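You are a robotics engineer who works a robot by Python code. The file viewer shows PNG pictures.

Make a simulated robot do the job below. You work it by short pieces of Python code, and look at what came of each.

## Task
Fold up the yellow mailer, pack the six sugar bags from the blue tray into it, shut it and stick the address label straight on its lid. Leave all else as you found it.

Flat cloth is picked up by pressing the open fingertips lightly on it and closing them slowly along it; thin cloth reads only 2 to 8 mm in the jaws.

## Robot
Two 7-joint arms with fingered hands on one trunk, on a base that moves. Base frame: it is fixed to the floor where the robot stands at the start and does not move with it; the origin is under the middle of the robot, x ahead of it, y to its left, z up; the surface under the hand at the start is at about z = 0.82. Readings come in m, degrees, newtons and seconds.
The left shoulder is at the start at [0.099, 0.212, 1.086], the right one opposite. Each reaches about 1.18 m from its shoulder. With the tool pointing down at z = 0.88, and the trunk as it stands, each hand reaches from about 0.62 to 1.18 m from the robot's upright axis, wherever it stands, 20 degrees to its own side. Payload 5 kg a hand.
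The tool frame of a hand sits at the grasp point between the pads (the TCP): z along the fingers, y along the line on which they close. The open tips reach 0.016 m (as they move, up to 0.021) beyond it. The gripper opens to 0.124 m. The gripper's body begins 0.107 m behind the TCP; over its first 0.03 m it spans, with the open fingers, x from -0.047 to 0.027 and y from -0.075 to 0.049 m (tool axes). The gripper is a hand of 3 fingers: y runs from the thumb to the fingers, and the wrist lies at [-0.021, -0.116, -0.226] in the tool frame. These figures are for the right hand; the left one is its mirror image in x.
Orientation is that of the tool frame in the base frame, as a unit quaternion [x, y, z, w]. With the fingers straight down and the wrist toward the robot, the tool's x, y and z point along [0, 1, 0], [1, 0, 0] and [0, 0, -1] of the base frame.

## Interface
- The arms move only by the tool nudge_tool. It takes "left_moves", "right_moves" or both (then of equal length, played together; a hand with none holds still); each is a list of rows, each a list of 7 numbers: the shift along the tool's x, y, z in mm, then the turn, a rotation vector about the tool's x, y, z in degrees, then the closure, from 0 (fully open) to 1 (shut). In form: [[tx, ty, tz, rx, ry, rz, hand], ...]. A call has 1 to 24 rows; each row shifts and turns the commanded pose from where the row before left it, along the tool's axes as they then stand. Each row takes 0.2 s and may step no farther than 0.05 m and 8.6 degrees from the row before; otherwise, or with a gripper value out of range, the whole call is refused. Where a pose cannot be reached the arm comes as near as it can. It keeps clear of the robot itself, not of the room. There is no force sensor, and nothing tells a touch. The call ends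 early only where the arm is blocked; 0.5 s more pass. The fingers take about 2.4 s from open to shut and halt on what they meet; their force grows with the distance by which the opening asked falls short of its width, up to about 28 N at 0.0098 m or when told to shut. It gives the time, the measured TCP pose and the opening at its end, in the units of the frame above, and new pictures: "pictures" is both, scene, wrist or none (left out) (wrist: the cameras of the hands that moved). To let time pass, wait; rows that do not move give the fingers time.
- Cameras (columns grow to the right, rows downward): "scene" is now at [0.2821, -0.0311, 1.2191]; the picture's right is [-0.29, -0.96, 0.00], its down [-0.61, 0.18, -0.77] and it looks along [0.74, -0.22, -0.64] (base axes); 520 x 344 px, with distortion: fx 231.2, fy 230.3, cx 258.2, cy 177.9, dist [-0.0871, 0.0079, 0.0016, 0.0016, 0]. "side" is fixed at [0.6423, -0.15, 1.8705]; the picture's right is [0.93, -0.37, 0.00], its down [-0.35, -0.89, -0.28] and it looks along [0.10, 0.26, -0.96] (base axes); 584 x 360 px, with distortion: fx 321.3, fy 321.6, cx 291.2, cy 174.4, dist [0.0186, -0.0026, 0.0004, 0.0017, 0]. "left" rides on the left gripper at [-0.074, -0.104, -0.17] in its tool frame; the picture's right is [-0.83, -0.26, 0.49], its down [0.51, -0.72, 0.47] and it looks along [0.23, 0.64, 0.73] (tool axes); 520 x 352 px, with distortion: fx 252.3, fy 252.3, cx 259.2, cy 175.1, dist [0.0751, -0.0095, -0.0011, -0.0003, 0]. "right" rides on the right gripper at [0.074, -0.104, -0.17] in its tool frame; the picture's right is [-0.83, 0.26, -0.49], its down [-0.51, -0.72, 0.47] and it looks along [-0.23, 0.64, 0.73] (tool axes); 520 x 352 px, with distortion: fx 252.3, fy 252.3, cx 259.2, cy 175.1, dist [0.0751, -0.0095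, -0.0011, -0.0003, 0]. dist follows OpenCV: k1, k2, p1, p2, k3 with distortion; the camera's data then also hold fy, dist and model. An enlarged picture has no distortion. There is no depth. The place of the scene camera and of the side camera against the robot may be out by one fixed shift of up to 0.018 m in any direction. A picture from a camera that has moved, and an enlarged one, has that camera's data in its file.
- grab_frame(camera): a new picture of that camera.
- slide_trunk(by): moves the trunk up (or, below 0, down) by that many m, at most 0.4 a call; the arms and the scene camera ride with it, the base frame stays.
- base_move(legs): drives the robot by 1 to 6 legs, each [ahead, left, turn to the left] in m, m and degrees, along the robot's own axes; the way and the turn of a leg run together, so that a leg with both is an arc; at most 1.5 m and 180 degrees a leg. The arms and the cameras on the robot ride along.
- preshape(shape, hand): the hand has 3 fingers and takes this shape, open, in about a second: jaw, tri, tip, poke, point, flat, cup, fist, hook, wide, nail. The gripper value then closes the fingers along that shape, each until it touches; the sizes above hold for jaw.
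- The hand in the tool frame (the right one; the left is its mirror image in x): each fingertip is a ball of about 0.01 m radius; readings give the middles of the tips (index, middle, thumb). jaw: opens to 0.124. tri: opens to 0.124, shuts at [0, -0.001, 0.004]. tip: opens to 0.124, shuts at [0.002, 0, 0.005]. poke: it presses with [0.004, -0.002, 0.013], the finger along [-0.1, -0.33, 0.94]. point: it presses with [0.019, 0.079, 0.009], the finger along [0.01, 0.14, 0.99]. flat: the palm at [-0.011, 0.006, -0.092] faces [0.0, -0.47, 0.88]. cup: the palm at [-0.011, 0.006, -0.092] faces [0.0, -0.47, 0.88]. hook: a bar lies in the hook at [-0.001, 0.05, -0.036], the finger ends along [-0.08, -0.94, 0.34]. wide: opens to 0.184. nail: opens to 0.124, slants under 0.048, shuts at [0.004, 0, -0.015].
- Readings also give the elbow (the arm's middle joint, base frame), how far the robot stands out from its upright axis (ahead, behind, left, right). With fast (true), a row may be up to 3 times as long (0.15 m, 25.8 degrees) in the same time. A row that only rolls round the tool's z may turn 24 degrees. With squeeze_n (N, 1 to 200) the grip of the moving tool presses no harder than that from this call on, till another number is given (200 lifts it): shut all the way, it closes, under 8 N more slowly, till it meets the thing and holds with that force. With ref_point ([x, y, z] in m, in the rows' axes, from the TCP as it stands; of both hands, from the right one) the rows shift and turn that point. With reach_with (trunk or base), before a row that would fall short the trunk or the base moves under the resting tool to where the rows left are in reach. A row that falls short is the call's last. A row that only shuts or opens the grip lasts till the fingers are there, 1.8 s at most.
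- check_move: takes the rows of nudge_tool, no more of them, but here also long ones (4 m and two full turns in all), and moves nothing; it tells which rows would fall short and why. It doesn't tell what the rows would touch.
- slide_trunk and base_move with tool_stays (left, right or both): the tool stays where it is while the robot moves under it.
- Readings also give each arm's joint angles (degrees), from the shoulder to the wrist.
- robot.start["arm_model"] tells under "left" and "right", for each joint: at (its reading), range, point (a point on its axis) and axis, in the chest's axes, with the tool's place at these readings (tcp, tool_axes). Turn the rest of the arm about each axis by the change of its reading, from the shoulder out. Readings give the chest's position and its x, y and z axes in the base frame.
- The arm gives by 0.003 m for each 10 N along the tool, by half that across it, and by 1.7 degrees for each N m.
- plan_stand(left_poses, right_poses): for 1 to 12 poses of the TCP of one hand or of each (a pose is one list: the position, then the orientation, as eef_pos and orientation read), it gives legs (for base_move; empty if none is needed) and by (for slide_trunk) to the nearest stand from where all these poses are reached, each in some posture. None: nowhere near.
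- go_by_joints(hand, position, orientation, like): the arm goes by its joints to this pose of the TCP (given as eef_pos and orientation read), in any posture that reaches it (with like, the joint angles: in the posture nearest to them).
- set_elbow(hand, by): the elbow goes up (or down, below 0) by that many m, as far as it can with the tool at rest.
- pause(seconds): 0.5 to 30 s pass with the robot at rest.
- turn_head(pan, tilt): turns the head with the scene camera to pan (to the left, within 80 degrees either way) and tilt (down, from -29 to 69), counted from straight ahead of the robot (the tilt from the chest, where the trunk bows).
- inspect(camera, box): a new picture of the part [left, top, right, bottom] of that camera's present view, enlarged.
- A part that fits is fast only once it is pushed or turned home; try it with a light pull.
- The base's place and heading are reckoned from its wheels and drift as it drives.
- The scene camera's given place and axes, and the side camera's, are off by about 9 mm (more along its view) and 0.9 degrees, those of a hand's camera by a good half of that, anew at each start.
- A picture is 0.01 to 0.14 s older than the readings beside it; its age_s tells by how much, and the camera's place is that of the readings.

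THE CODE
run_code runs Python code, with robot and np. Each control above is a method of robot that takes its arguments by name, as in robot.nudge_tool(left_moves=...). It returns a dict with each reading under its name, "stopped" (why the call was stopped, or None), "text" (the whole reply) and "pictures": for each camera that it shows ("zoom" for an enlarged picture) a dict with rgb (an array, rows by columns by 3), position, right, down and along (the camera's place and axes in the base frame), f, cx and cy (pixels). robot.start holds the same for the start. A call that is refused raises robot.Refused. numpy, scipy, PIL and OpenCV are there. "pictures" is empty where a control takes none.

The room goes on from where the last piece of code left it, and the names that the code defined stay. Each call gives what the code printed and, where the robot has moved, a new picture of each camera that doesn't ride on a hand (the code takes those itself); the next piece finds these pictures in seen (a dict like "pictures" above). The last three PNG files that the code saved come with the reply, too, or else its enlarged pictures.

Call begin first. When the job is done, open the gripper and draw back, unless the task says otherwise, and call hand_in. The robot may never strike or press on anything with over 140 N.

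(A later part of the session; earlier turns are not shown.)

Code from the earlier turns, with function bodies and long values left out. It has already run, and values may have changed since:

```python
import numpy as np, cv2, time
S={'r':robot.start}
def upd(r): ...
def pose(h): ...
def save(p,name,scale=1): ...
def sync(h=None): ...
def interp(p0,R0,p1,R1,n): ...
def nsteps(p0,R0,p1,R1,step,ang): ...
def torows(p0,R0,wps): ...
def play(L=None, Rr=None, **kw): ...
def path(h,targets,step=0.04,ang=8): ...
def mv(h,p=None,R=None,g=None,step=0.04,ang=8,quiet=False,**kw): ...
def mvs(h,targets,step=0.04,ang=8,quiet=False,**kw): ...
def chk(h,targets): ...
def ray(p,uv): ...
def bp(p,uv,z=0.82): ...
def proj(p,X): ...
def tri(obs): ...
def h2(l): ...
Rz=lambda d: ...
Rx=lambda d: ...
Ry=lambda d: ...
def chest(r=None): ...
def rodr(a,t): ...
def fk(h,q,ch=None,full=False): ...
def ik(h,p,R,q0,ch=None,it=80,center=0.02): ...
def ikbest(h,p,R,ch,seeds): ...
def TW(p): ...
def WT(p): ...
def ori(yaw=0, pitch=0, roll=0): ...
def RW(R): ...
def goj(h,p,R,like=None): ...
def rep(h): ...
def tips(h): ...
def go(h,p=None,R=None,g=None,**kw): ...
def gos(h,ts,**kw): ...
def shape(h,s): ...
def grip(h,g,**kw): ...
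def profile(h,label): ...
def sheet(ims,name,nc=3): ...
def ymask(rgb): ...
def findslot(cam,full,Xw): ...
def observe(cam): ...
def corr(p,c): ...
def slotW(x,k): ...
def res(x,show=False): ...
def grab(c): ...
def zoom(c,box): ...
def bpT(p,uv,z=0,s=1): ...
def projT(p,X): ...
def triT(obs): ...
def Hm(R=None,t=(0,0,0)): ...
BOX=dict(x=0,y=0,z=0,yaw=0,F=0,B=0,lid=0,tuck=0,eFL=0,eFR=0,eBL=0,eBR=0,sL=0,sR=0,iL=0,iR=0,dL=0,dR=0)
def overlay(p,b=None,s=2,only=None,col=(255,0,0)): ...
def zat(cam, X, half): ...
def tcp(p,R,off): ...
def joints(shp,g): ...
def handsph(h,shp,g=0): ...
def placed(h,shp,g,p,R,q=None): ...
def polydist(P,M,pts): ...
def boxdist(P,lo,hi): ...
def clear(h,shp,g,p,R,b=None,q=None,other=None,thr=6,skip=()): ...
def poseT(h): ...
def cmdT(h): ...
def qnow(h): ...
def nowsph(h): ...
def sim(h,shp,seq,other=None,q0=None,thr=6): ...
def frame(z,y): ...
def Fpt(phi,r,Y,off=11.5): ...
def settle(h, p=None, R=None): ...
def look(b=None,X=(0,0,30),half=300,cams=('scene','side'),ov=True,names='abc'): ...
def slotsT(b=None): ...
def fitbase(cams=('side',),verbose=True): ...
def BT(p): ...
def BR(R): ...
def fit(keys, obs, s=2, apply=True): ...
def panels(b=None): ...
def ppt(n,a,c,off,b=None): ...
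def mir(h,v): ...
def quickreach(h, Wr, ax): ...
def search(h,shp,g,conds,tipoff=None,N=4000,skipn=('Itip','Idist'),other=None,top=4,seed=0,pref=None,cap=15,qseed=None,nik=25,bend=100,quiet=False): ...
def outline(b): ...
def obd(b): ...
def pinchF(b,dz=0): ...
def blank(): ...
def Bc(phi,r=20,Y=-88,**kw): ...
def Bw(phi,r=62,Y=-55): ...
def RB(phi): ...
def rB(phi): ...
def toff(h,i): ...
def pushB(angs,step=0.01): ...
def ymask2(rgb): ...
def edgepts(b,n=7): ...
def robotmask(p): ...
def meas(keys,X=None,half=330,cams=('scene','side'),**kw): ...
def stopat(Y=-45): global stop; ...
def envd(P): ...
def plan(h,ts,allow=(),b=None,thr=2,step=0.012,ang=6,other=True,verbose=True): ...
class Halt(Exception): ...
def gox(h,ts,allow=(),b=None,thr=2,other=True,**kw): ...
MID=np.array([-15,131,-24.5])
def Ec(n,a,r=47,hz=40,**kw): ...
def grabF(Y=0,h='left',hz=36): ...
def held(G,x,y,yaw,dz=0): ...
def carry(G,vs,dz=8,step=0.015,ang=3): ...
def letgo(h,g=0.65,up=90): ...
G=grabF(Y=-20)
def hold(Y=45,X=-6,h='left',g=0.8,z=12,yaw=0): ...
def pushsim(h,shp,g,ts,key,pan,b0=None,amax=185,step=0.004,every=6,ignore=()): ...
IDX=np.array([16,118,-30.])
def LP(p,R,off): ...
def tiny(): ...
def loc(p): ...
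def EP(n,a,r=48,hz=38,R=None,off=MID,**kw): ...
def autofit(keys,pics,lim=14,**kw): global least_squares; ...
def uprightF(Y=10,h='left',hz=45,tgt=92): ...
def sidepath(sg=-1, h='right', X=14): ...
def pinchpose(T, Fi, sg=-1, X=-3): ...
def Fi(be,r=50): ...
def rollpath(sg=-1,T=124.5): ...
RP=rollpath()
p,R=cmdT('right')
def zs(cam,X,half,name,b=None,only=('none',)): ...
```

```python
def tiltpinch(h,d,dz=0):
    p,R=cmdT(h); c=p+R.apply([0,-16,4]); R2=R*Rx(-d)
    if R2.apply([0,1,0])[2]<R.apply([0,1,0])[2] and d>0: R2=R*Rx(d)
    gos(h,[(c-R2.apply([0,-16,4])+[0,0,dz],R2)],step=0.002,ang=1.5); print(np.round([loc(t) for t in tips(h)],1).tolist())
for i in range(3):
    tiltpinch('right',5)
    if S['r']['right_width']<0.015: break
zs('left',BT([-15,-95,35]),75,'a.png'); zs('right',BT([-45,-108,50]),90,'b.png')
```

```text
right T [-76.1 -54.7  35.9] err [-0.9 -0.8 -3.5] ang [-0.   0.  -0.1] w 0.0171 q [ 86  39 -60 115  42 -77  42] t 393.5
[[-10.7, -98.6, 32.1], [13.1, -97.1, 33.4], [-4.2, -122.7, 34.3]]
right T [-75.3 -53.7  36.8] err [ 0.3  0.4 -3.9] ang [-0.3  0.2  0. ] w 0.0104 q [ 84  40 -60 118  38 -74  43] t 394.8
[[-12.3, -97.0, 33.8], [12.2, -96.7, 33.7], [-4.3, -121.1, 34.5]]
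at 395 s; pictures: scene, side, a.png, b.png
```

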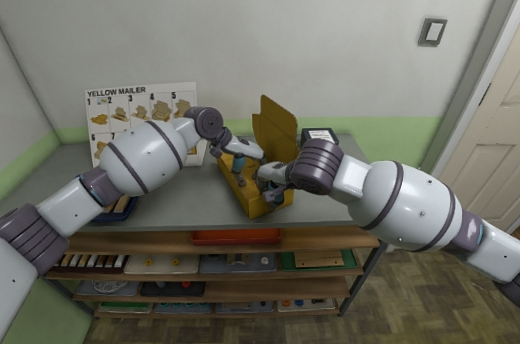

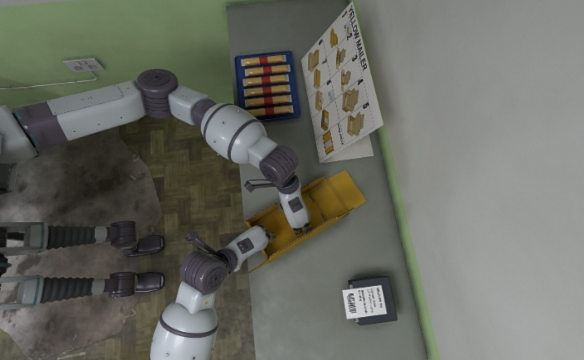

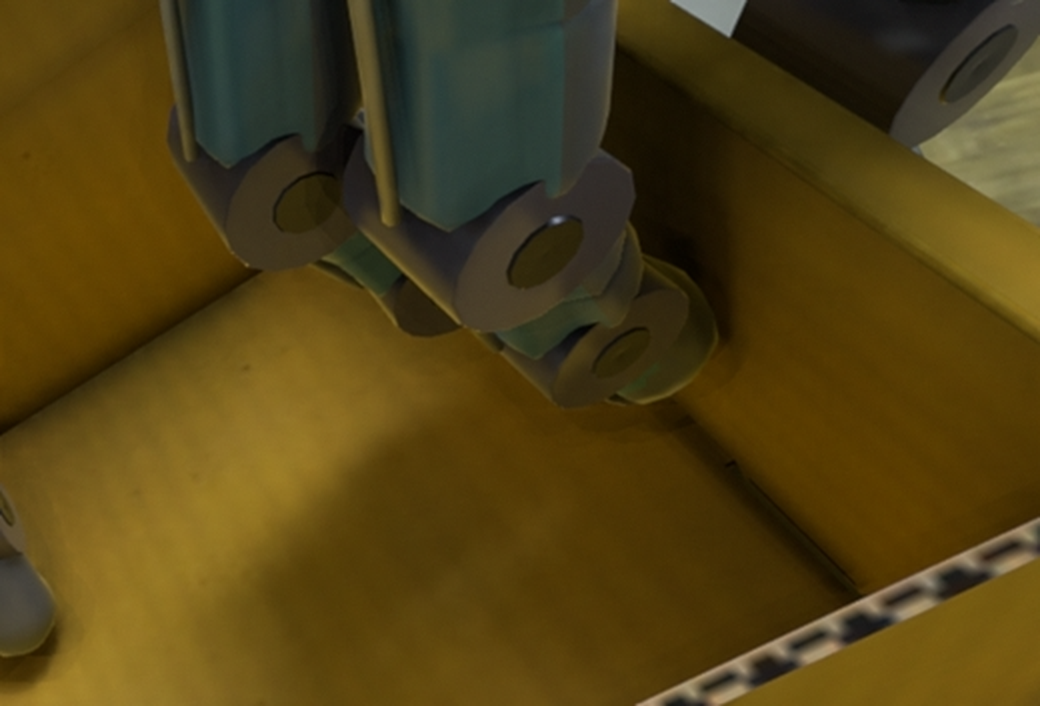

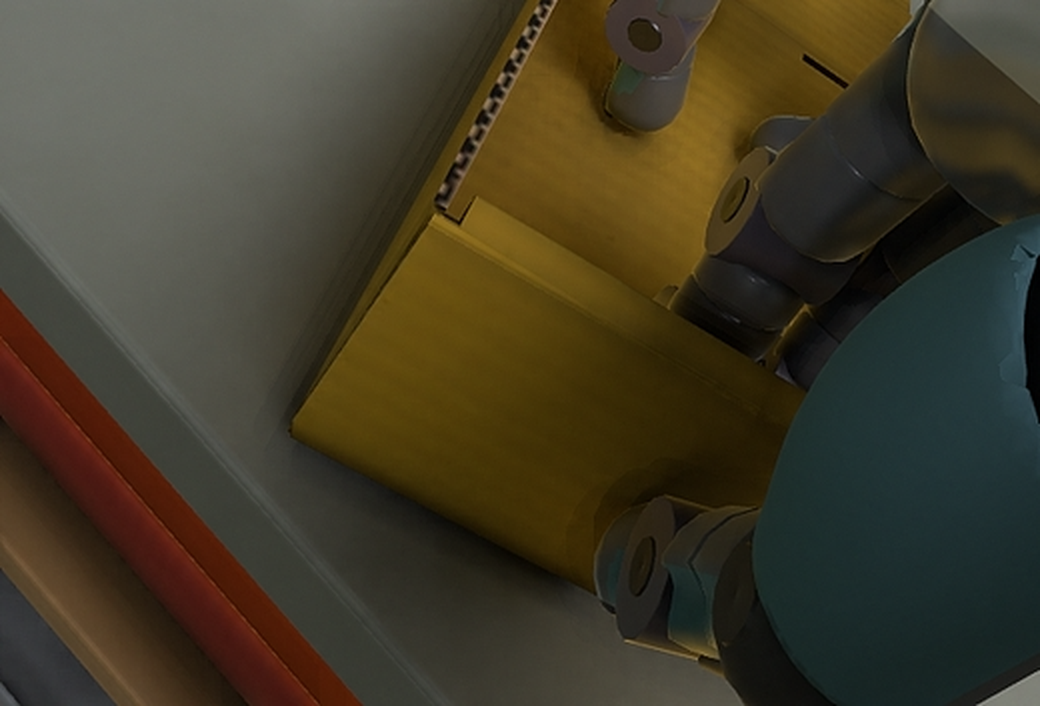

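```python
def tiltpinch(h,d,dz=0):
    p,R=cmdT(h); c=p+R.apply([0,-16,4]); R2=R*Rx(-d)
    if (R2.apply([0,1,0])[2]-R.apply([0,1,0])[2])*d<0: R2=R*Rx(d)
    gos(h,[(c-R2.apply([0,-16,4])+[0,0,dz],R2)],step=0.002,ang=1.5); print(np.round([loc(t) for t in tips(h)],1).tolist())
tiltpinch('right',-10,-2)
zs('left',BT([-15,-95,35]),75,'c.png')
p,R=cmdT('right'); gos('right',[(p,R,0.9),(p,R,0.82),(p,R,0.7)]); upd(robot.pause(seconds=1))
zs('left',BT([-15,-95,35]),75,'a.png'); zs('right',BT([-45,-108,50]),90,'b.png')
```

```text
right T [-75.1 -53.1  37.2] err [-0.2  0.7  1.2] ang [ 0.5 -0.5  0. ] w 0.0103 q [ 88  37 -60 112  46 -81  40] t 396.7
[[-12.8, -97.9, 33.6], [11.1, -97.0, 33.2], [-4.7, -120.9, 36.8]]
right T [-75.  -52.6  34.2] err [-0.1  1.3 -1.8] ang [ 0.3 -0.4  0. ] w 0.0369 q [ 88  37 -60 112  46 -81  40] t 398.7
at 400 s; pictures: scene, side, c.png, a.png, b.png
```

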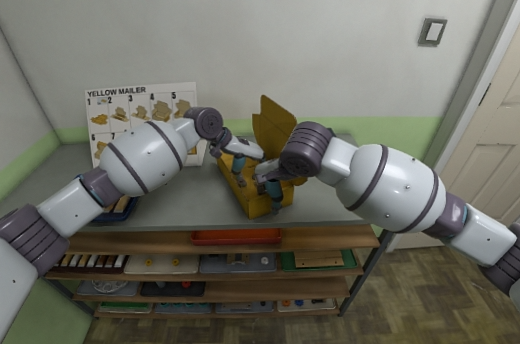

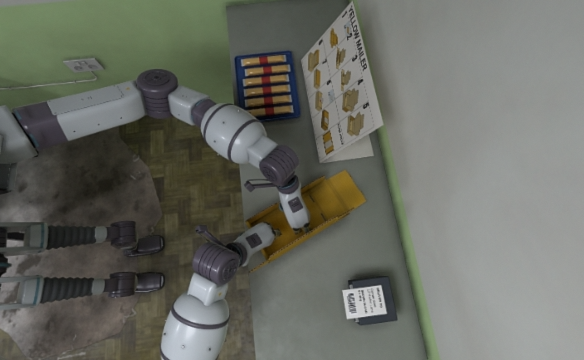

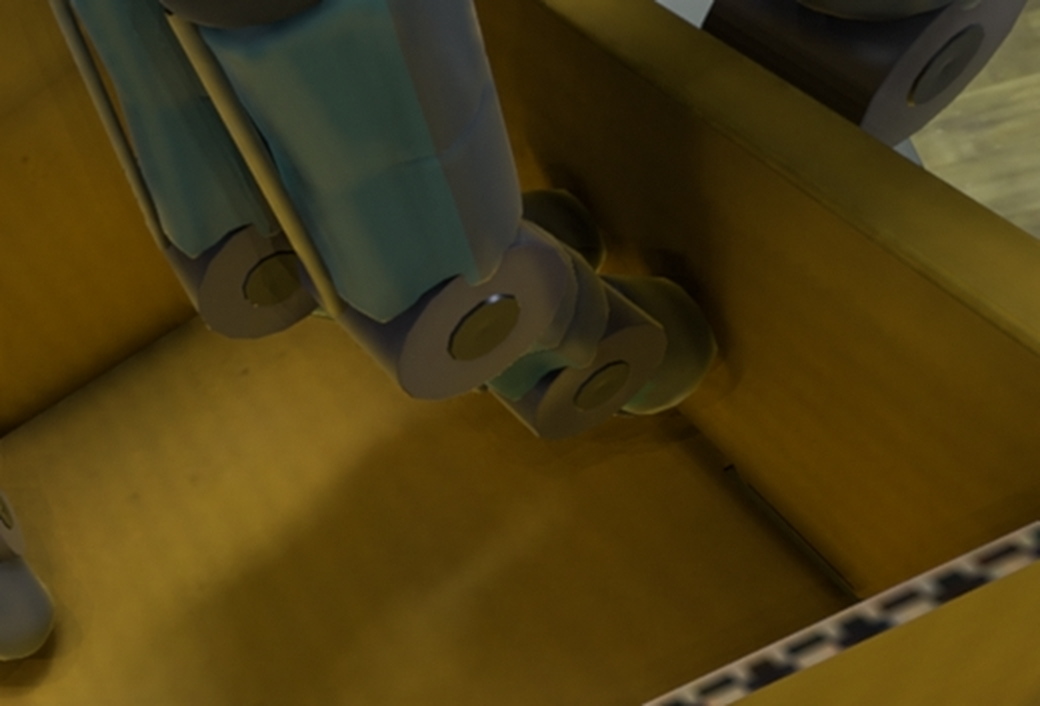

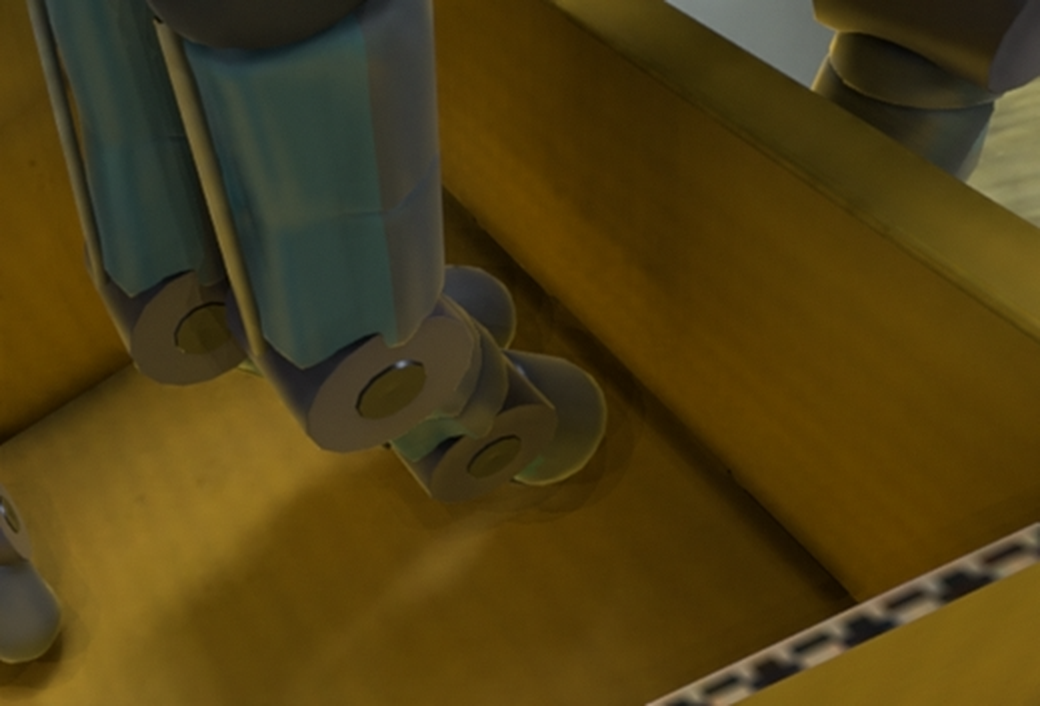

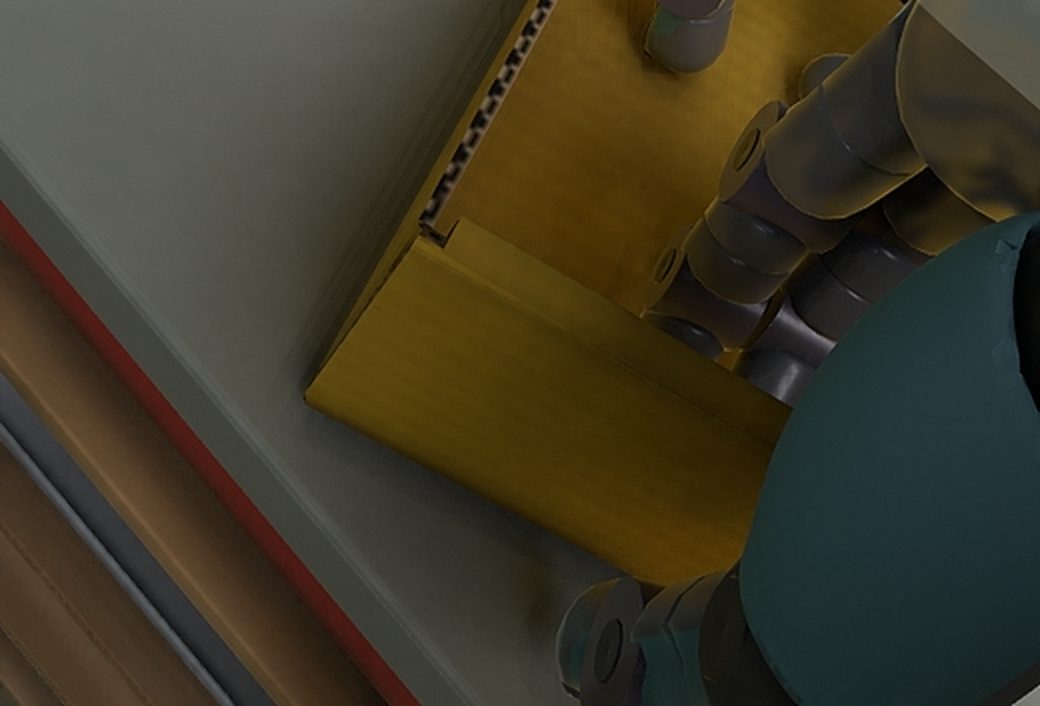

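```python
BOX.update(sR=90,iR=180,eFR=90,eBR=90)
go('right',cmdT('right')[0]+[0,0,110],step=0.03,quiet=True); gox('right',[([-130,-330,190],ori(40,0))])
go('left',cmdT('left')[0]+[0,0,105],step=0.025,quiet=True)
V=meas(['x','y','yaw','B','F'])
G=grabF(Y=-20)
carry(G,[(-10,-55,-62),(-15,-60,-35),(-10,-50,-10),(5,-30,8)])
letgo('left'); gox('left',[([-130,300,190],ori(-40,0))])
V=meas(['x','y','yaw','B','F'])
```

```text
right plan: n=24 BAD lid-Mprox -13@5, tuck-palm -15@4, dR-Mmid -12@5 | near 
Traceback (most recent call last):
  File "code81", line 3, in <module>
    go('right',cmdT('right')[0]+[0,0,110],step=0.03,quiet=True); gox('right',[([-130,-330,190],ori(40,0))])
                                                                 ~~~^^^^^^^^^^^^^^^^^^^^^^^^^^^^^^^^^^^^^^^
  File "code54", line 26, in gox
    if not plan(h,ts,allow,b,thr,other=other,verbose=False): raise Halt('not moved')
                                                             ^^^^^^^^^^^^^^^^^^^^^^^
Halt: not moved
at 401 s; pictures: scene, side
```

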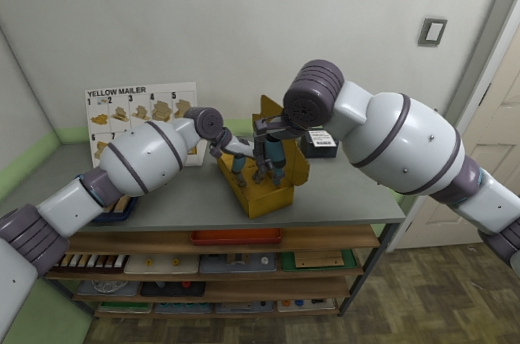

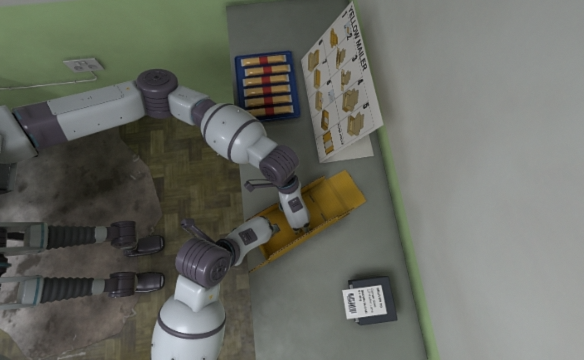

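```python
gox('right',[(BT([20,-200,150]),BR(ori(95,0))),(BT([60,-260,160]),ori(45,0)),([-150,-340,190],ori(45,0))])
go('left',cmdT('left')[0]+[0,0,105],step=0.025,quiet=True)
V=meas(['x','y','yaw','B','F'])
G=grabF(Y=-20)
carry(G,[(-10,-55,-62),(-15,-60,-35),(-10,-50,-10),(5,-30,8)])
letgo('left'); gox('left',[([-130,300,190],ori(-40,0))])
V=meas(['x','y','yaw','B','F'])
```

```text
right T [-150.8 -340.6  189.9] err [-0.8 -0.6 -0.1] ang [ 0.3 -0.2 -0.1] w 0.0369 q [ 84  73 -41 118  91 -70  -5] t 403.7
x=25.9(0.2) y=-12.5(0.2) yaw=-66.1(0.1) B=90.0(0.1) F=91.3(0.3) med res 1.13 n 456
left T [ 14.8  57.9 115.7] err [-1.2 -1.5 -1.8] ang [ 0.1  0.  -0.3] w 0.0407 q [ 99  37 -59  91  84 -72 -20] t 407.1
left T [17.1 57.9 39.2] err [ 1.2 -1.4  1.7] ang [0.1 0.  0.4] w 0.0407 q [ 94  37 -61  89  82 -66 -23] t 409.3
left T [-66.7 -19.6  39.5] err [0.1 0.3 2. ] ang [ 0.3 -0.2  0.1] w 0.0002 q [  90   27  -65  112   29 -100   74] t 418.1
left T [-130.7  300.3  192.5] err [-0.7  0.3  2.5] ang [-0.4 -0.1 -0.1] w 0.0425 q [ 86  71 -41 117  86 -71   1] t 423.2
x=2.5(0.2) y=-36.2(0.1) yaw=1.7(0.1) B=90.6(0.1) F=90.3(0.3) med res 0.96 n 498
at 423 s; pictures: scene, side, a.png, b.png
```

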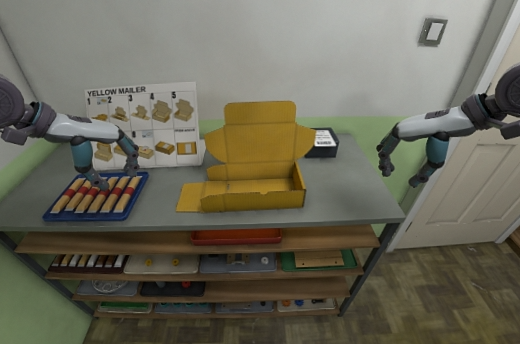

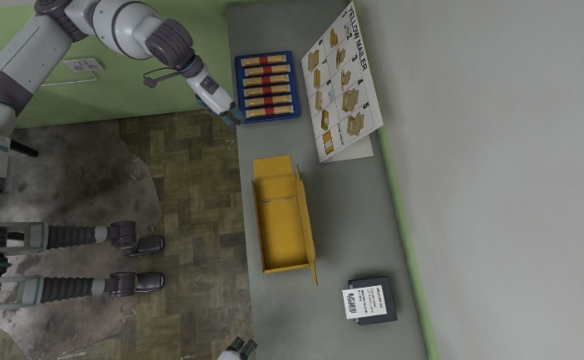

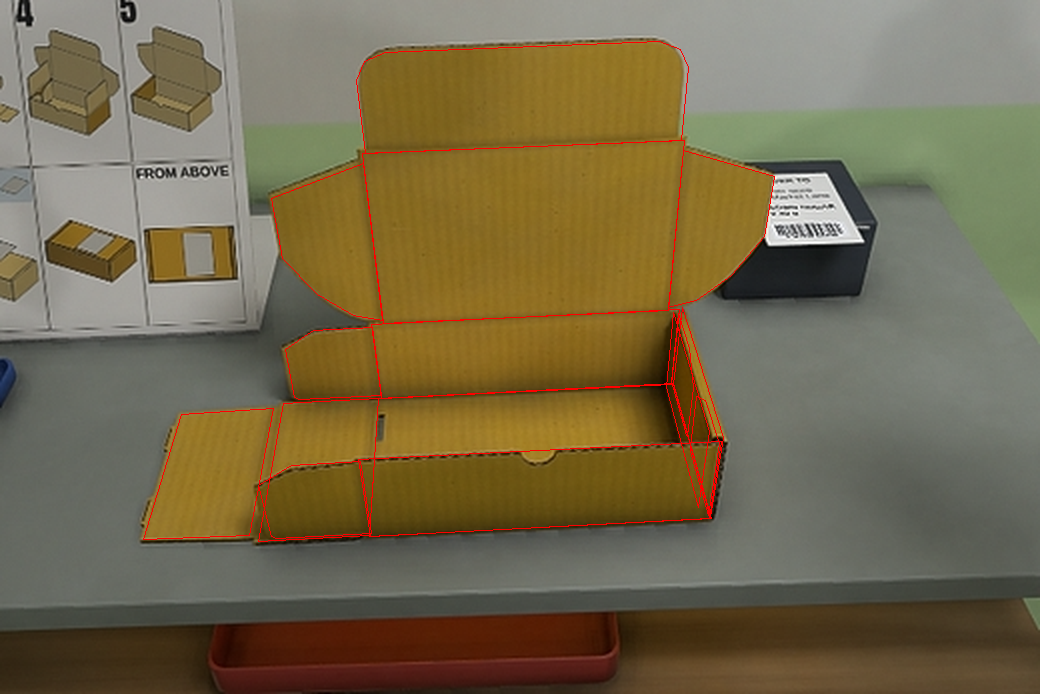

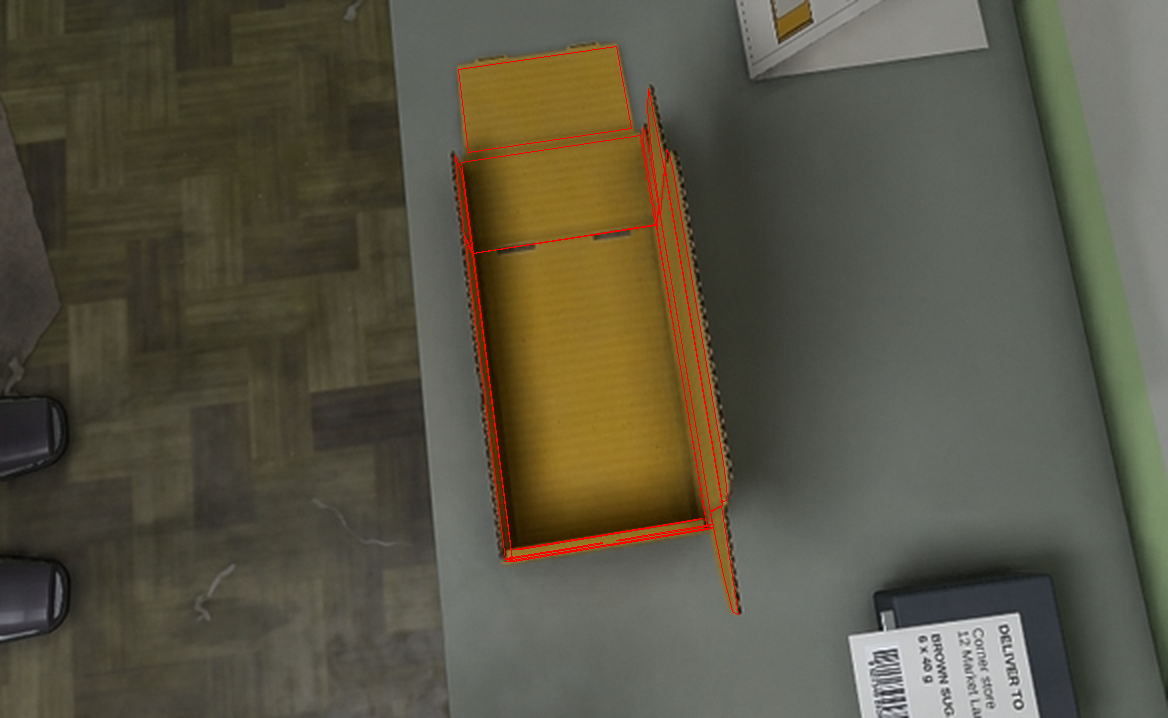

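```python
gox('right',[(BT([-110,-60,150]),ori(10,0))])
G=grabF(Y=20,h='right')
carry(G,[(20,-25,35),(30,-10,70)])
letgo('right')
V=meas(['x','y','yaw','B','F'])
```

```text
right T [-105.2 -101.3  149. ] err [ 0.4 -1.8 -1. ] ang [ 0.3 -0.  -0.1] w 0.0369 q [ 93  41 -55 123  47 -94  56] t 425.2
right T [-66.3 -58.5 115.3] err [ 0.8 -0.2 -2.2] ang [-0.1  0.1 -0.1] w 0.0415 q [ 93  34 -60 116  39 -97  62] t 426.7
right T [-68.6 -57.   38.5] err [-1.4  1.3  1. ] ang [ 0.2  0.  -0. ] w 0.0415 q [ 88  35 -62 115  34 -91  63] t 429.8
right T [ 23.5 -82.8  39.4] err [-1.3  0.1  1.9] ang [ 0.6  0.2 -0.1] w 0.0 q [ 94  35 -61  86  85 -68 -28] t 438.0
x=26.2(0.3) y=-7.9(0.2) yaw=69.8(0.1) B=90.5(0.1) F=88.7(0.5) med res 1.17 n 457
at 441 s; pictures: scene, side, a.png, b.png
```

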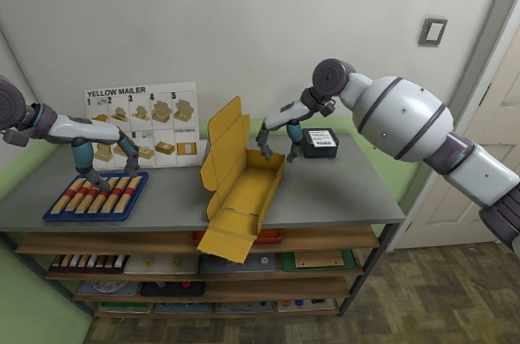

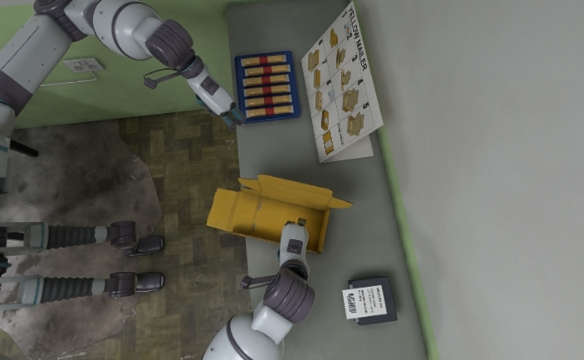

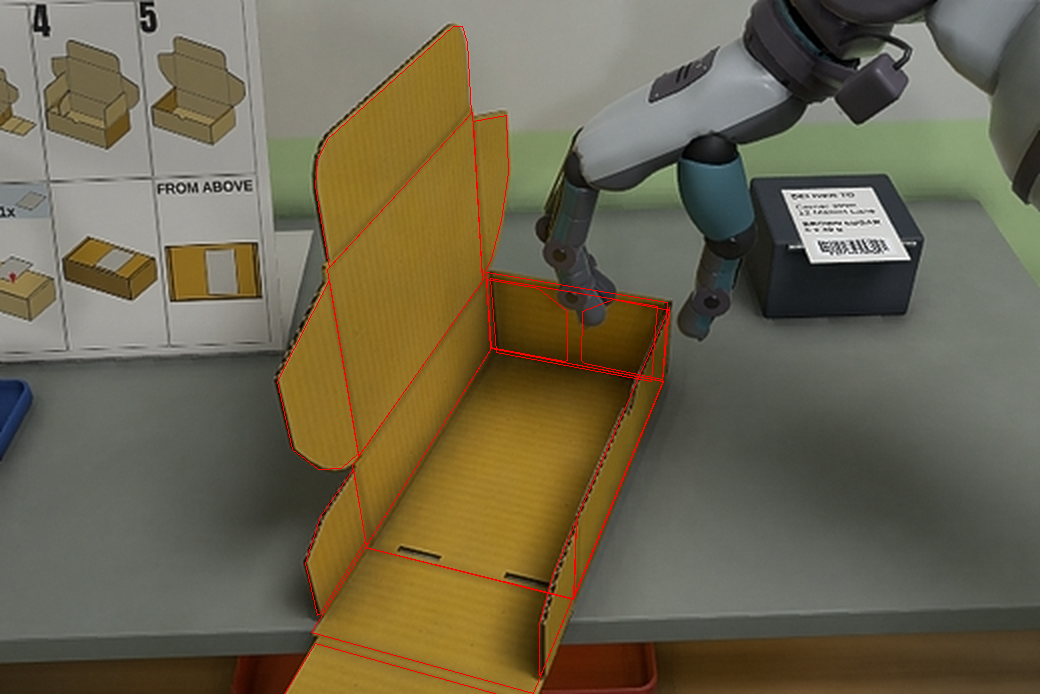

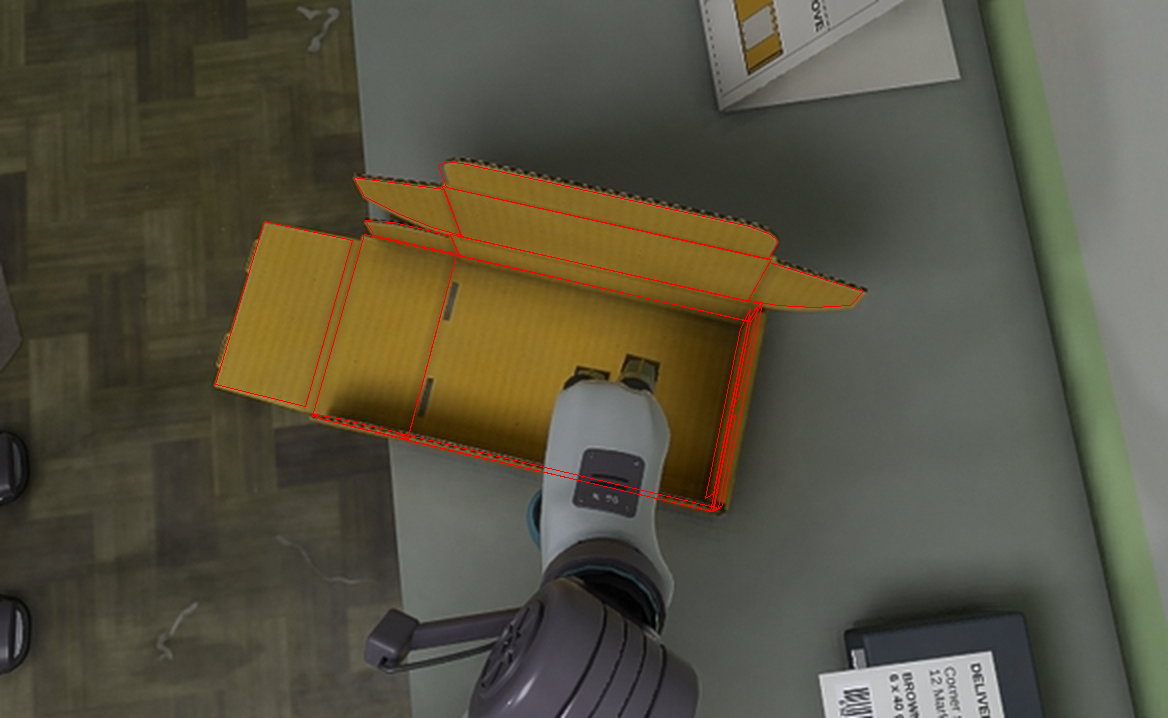

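```python
hold(Y=8,X=-8,h='right',z=10.5)
shape('left','flat'); upd(robot.pause(seconds=1))
MIDL=mir('left',MID); IDXL=mir('left',IDX); print(toff('left',1),toff('left',0))
ReL=ori(-90,18)
def EPL(n,a,off,R,r=48,hz=38): return (tcp(Ec(n,a,r,hz,F=90,B=90)[0],BR(R),off),BR(R))
pre=[LP((135,250,100),ReL,IDXL),LP((100,210,36),ReL,IDXL)]
ts=[LP((92,160,32),ReL,IDXL)]+[EPL('eBL',a,IDXL,ReL,r=49,hz=32+a/10) for a in (0,15,30,45,60,70)]
pushsim('left','flat',0,pre[-1:]+ts,'eBL',['eBL'])
plan('left',pre+ts,allow=('eBL',)); tiny()
```

```text
right T [ 15.6 -12.4 108. ] err [-0.3  0.3  2.5] ang [0.4 0.3 0.1] w 0.0236 q [100  30 -62  87  83 -71 -20] t 443.4
right T [ 15.4 -13.7  21.6] err [-0.6 -1.  -2.9] ang [ 0.1 -0.   0.1] w 0.0236 q [ 95  30 -64  86  80 -66 -23] t 445.7
right T [ 14.9 -14.4  19.1] err [-1.  -1.8  8.6] ang [-0.1 -0.1  0.1] w 0.027 q [ 94  30 -64  86  79 -65 -23] t 446.8
[ 15.4 130.7 -24.7] [-15.8 118.5 -31.5]
   eBL 0 Itip 10 {}
   eBL 0 Itip 0 {}
   eBL 15 Itip 0 {}
   eBL 30 Itip 0 {}
   eBL 45 Itip 0 {}
   eBL 60 Itip 0 {}
   eBL 80 Mtip -0 {'B': (6, 'Mtip')}
left plan: n=39 ok | near B-Mtip 6@38, eBL-Imid -12@31
at 449 s; pictures: scene, side, t.png
```

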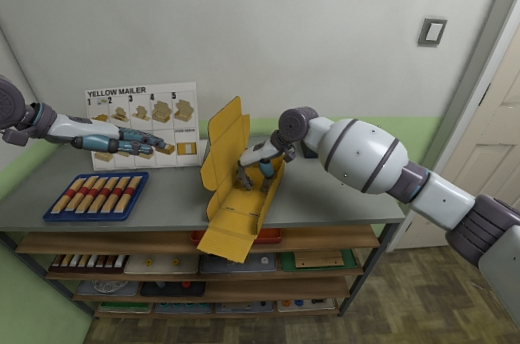

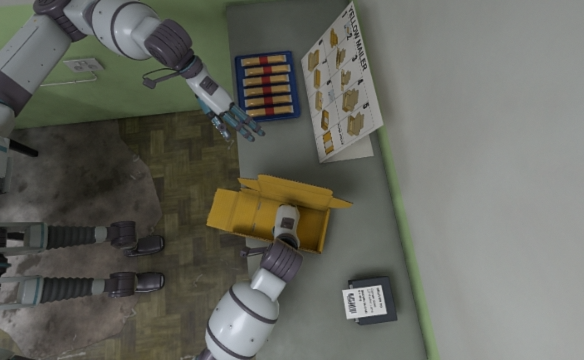

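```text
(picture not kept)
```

```python
gox('left',pre); settle('left')
ts=[LP((92,160,32),ReL,IDXL)]+[EPL('eBL',a,IDXL,ori(-90+max(0,a-25)*0.3,18),r=50,hz=32+a/10) for a in (0,15,30,45,60,70)]
pushsim('left','flat',0,pre[-1:]+ts,'eBL',['eBL'])
gox('left',ts,allow=('eBL',),step=0.008)
overlay(zat('side',BT([0,100,40]),250),{'eBL':68}).save('c.png')
gos('left',[ts[-3],LP((52,178,38),ReL,IDXL),LP((45,200,38),ReL,IDXL)],step=0.012)
BOX['eBL']=38
V=meas(['x','y','yaw','B','F'],X=BT([0,70,60]),half=240)
```

```text
left T [-228.6  207.6  -28.3] err [-1.  -1.4  0.7] ang [-0.3 -0.1 -0.1] w 0.0 q [ 55  75 -54 138  10 -45  64] t 451.8
   eBL 0 Itip 10 {}
   eBL 0 Itip 0 {}
   eBL 15 Itip 0 {}
   eBL 30 Itip 0 {}
   eBL 45 Itip 0 {}
   eBL 60 Itip 0 {}
   eBL 70 Itip 0 {}
left T [-193.2   93.3  -25.6] err [ 1.9 -0.4 -1.1] ang [-0.1 -0.1  0.3] w 0.119 q [ 60  50 -57 137   2 -78  66] t 457.6
left T [-236.3  155.7  -26.8] err [0.8 1.8 0.2] ang [-0.1  0.1  0.2] w 0.0001 q [ 56  68 -55 140   9 -54  62] t 459.8
x=26.3(0.3) y=-8.5(0.2) yaw=69.9(0.1) B=90.5(0.1) F=91.5(1.0) med res 0.69 n 348
at 460 s; pictures: scene, side, c.png, a.png, b.png
```

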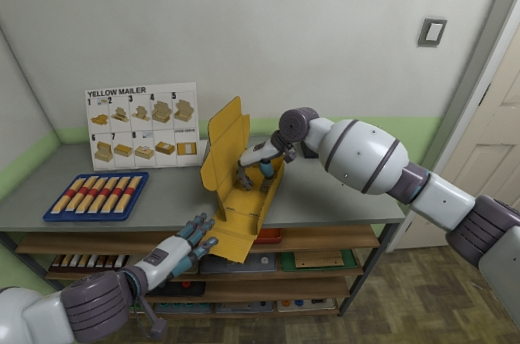

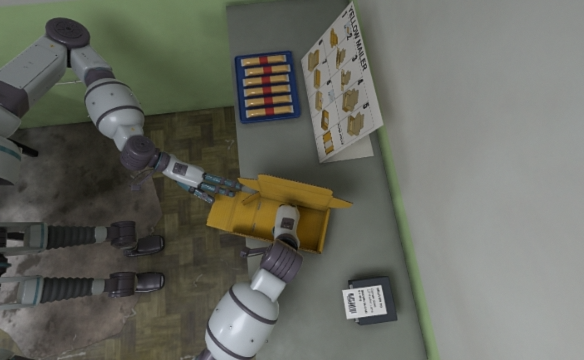

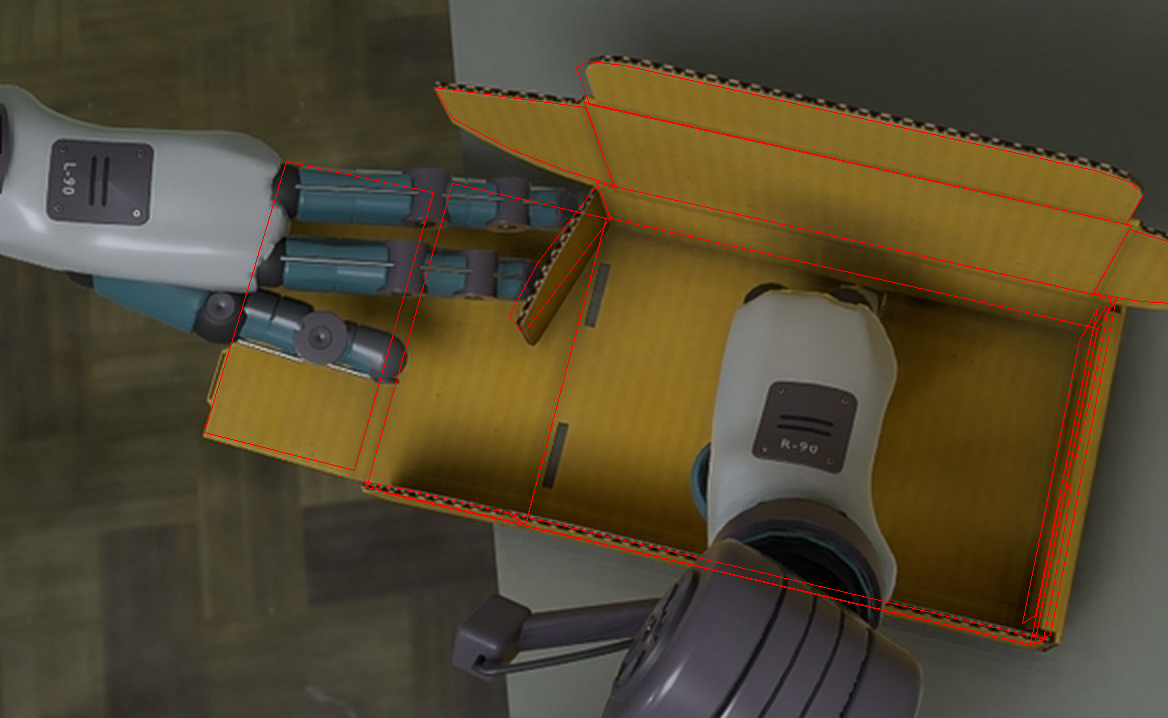

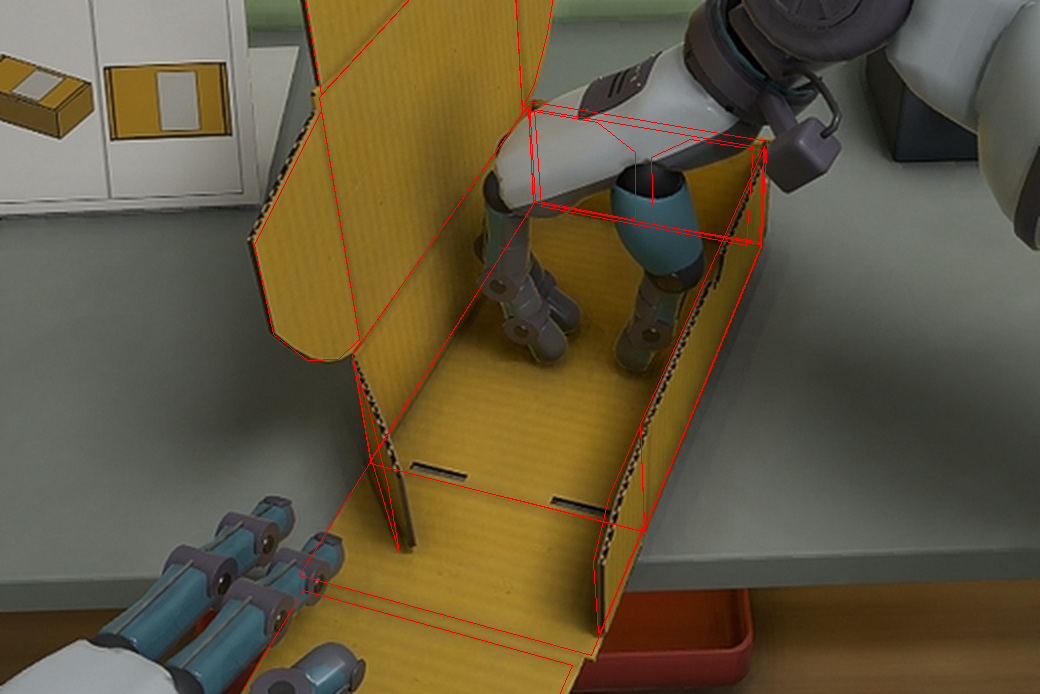

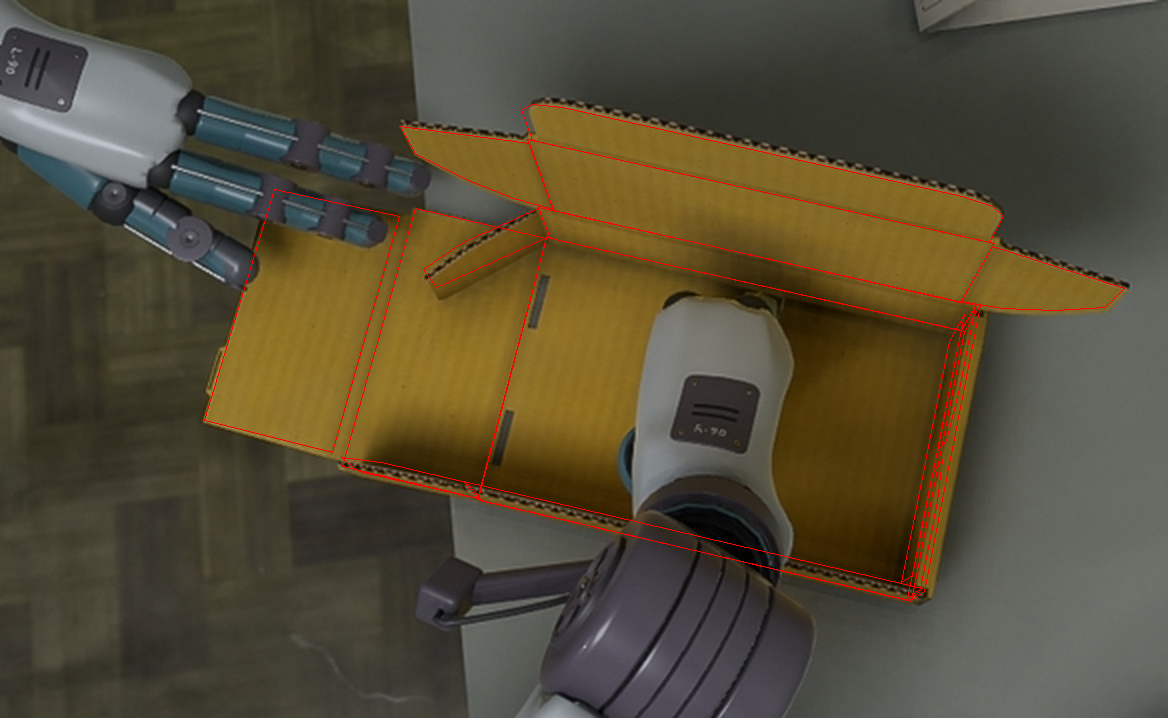

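```python
BOX['eBL']=42
ts=[LP((55,183,38),ReL,MIDL)]+[EPL('eBL',a,MIDL,ReL) for a in (40,55,72,90,105,118,130,139)]
gox('left',ts,allow=('eBL',),step=0.008)
gos('left',[EPL('eBL',a,MIDL,ReL) for a in (122,105,88)]+[LP((20,160,38),ReL,MIDL)],step=0.01)
BOX['eBL']=88
Re2L=ori(-90,-20); l0=loc(Ec('eFL',0,50,38,F=90)[0])
gox('left',[LP((15,160,105),Re2L,MIDL),LP(l0+[-10,0,65],Re2L,MIDL)]); settle('left'); gox('left',[LP(l0+[-10,-2,-8],Re2L,MIDL)],step=0.02)
V=meas(['x','y','yaw','B'],X=BT([0,70,60]),half=240)
```

```text
left T [-154.3   74.4  -25.3] err [ 1.3 -0.  -1. ] ang [ 0.4 -0.2 -0.1] w 0.0001 q [ 66  52 -58 131  13 -62  55] t 464.3
left T [-231.1   92.   -26.1] err [ 1.   0.5 -0.3] ang [0.3 0.  0.2] w 0.0001 q [ 59  57 -58 140   7 -64  59] t 466.8
left T [-282.8   -8.7  124.4] err [ 2.3 -0.3 -1.9] ang [ 0.3 -0.2  0.4] w 0.0001 q [ 104   36  -70  132   69 -101   70] t 468.9
left T [-283.7   -8.    54.1] err [-0.5  1.1  0.8] ang [ 0.2  0.2 -0.1] w 0.0001 q [ 99  37 -75 131  62 -96  68] t 471.5
x=26.3(0.3) y=-8.1(0.2) yaw=69.7(0.1) B=90.5(0.1) med res 0.61 n 276
at 471 s; pictures: scene, side, a.png, b.png
```

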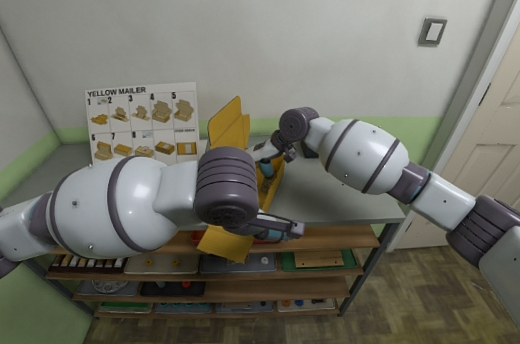

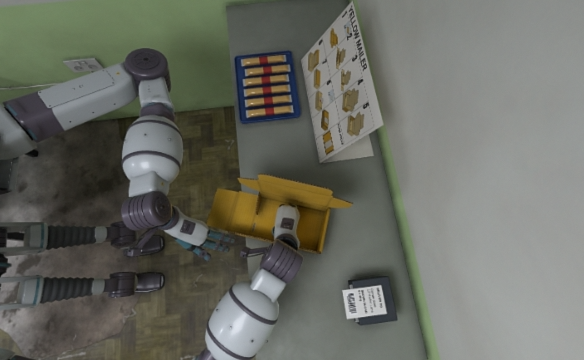

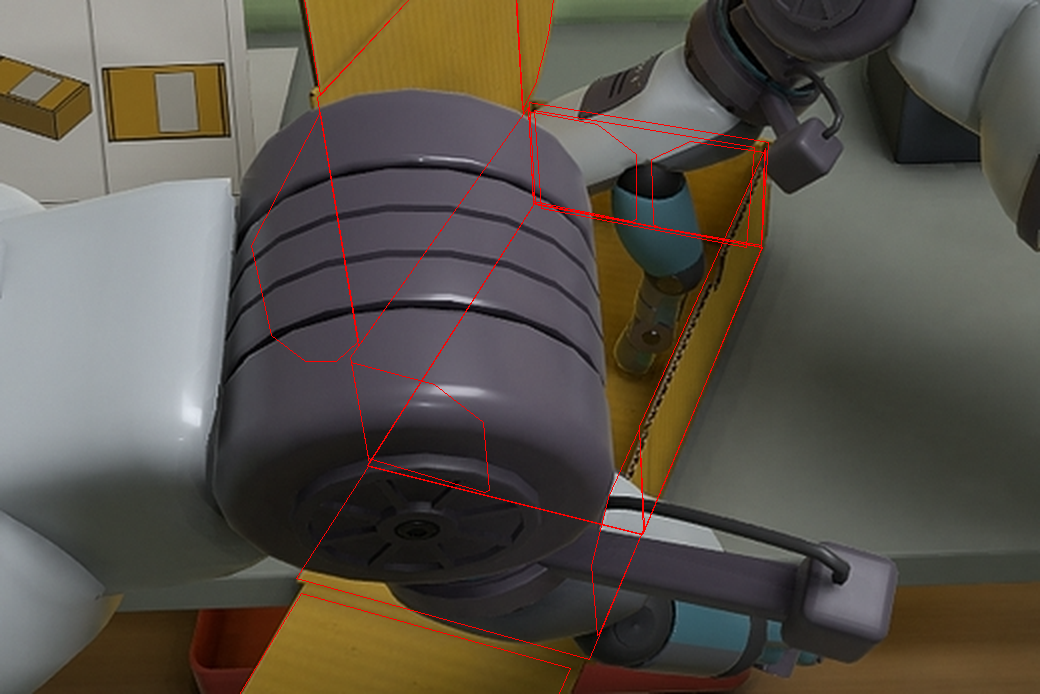

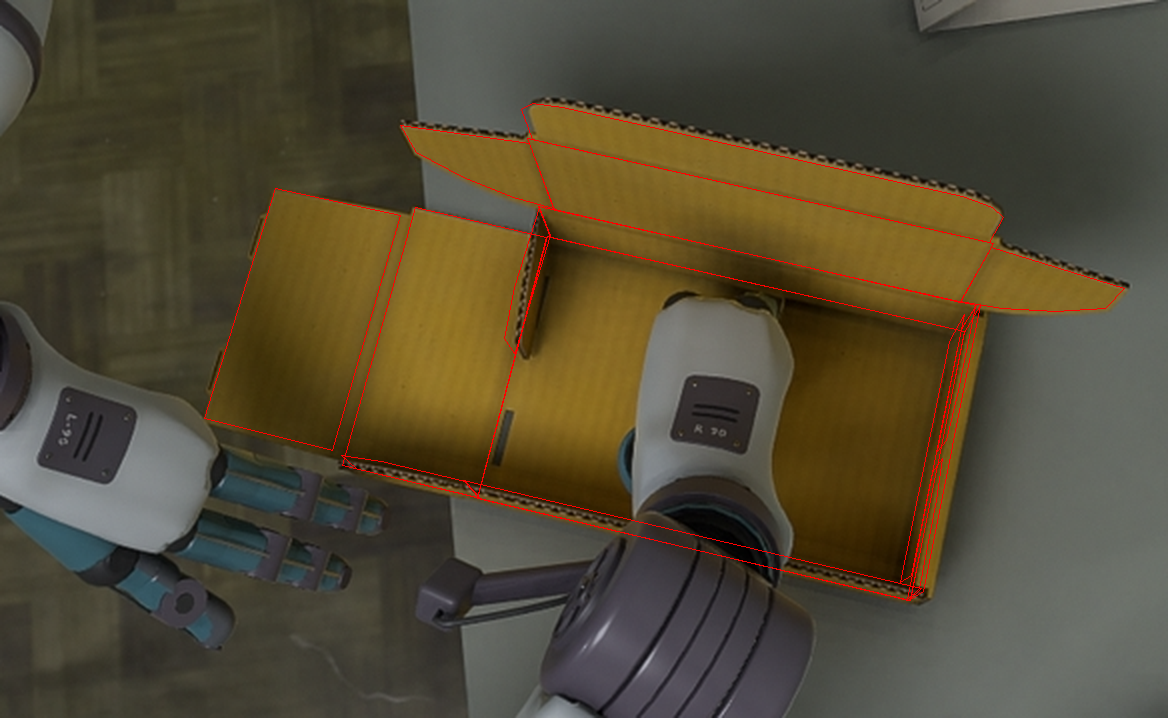

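```python
BOX.update(eBL=93,F=90.5)
tsB=[EPL('eFL',a,MIDL,Re2L,r=50,hz=30+a/9) for a in (0,15,30,45,60,75,90)]
tsC=[LP(p,Re2L,MIDL) for p in [(-17,108,38),(-14,96,38),(-12,89,38)]]
pushsim('left','flat',0,tsB[-1:]+tsC,'eFL',['eFL'])
gox('left',tsB+tsC,allow=('eFL',),step=0.008)
gos('left',tsC[::-1][1:]+[LP((-18,135,38),Re2L,MIDL),LP((-10,160,70),Re2L,MIDL)],step=0.01)
BOX['eFL']=88
gox('left',[LP((60,230,110),ori(-100,0),MIDL),LP((130,250,90),ori(-105,15),MIDL)])
V=meas(['x','y','yaw','B'],X=BT([0,70,60]),half=220,cams=('scene','side','right'))
```

```text
eFL 0 Imid 11 {}
   eFL 0 Imid 14 {}
   eFL 0 Ttip 13 {}
left T [-192.1   43.6   61. ] err [-2.1  0.8  1.2] ang [0.2 0.4 0.1] w 0.1192 q [100  42 -73 121  65 -91  54] t 475.7
left T [-257.3   70.    93.2] err [-1.5  0.7  1.4] ang [0.1 0.1 0. ] w 0.0 q [101  47 -70 132  68 -94  59] t 478.5
left hand would fall short: row 1 (row 1: joint 4 at its end (1 is at the shoulder); short by 0.02 m and 4.0 degrees; another posture of the arm reaches the last pose; with reach_with the robot looks for a place from which the rows are in reach)
left fingertips at the last pose, as now bent (base frame): [[0.531, 0.23, 0.913], [0.563, 0.241, 0.91],
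Traceback (most recent call last):
  File "code87", line 9, in <module>
    gox('left',[LP((60,230,110),ori(-100,0),MIDL),LP((130,250,90),ori(-105,15),MIDL)])
    ~~~^^^^^^^^^^^^^^^^^^^^^^^^^^^^^^^^^^^^^^^^^^^^^^^^^^^^^^^^^^^^^^^^^^^^^^^^^^^^^^^
  File "code54", line 26, in gox
    if not plan(h,ts,allow,b,thr,other=other,verbose=False): raise Halt('not moved')
                                                             ^^^^^^^^^^^^^^^^^^^^^^^
Halt: not moved
at 478 s; pictures: scene, side
```

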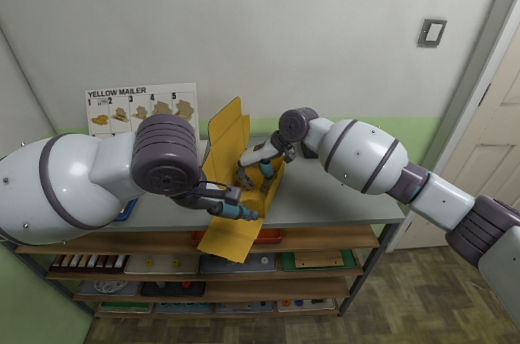

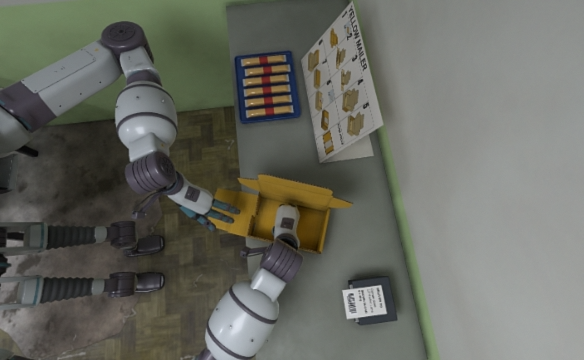

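```python
gox('left',[LP((40,185,70),ori(-110,-15),MIDL),LP((130,215,60),ori(-112,5),MIDL)])
V=meas(['x','y','yaw','B'],X=BT([0,70,60]),half=220,cams=('scene','side','right'))
```

```text
left T [-236.   264.2   26.4] err [-0.4  0.7  2.2] ang [ 0.   0.1 -0.3] w 0.0 q [ 83  84 -68 131  71 -39   8] t 480.1
x=26.3(0.3) y=-8.6(0.2) yaw=69.7(0.1) B=90.4(0.1) med res 0.70 n 370
at 480 s; pictures: scene, side, a.png, b.png, c.png
```

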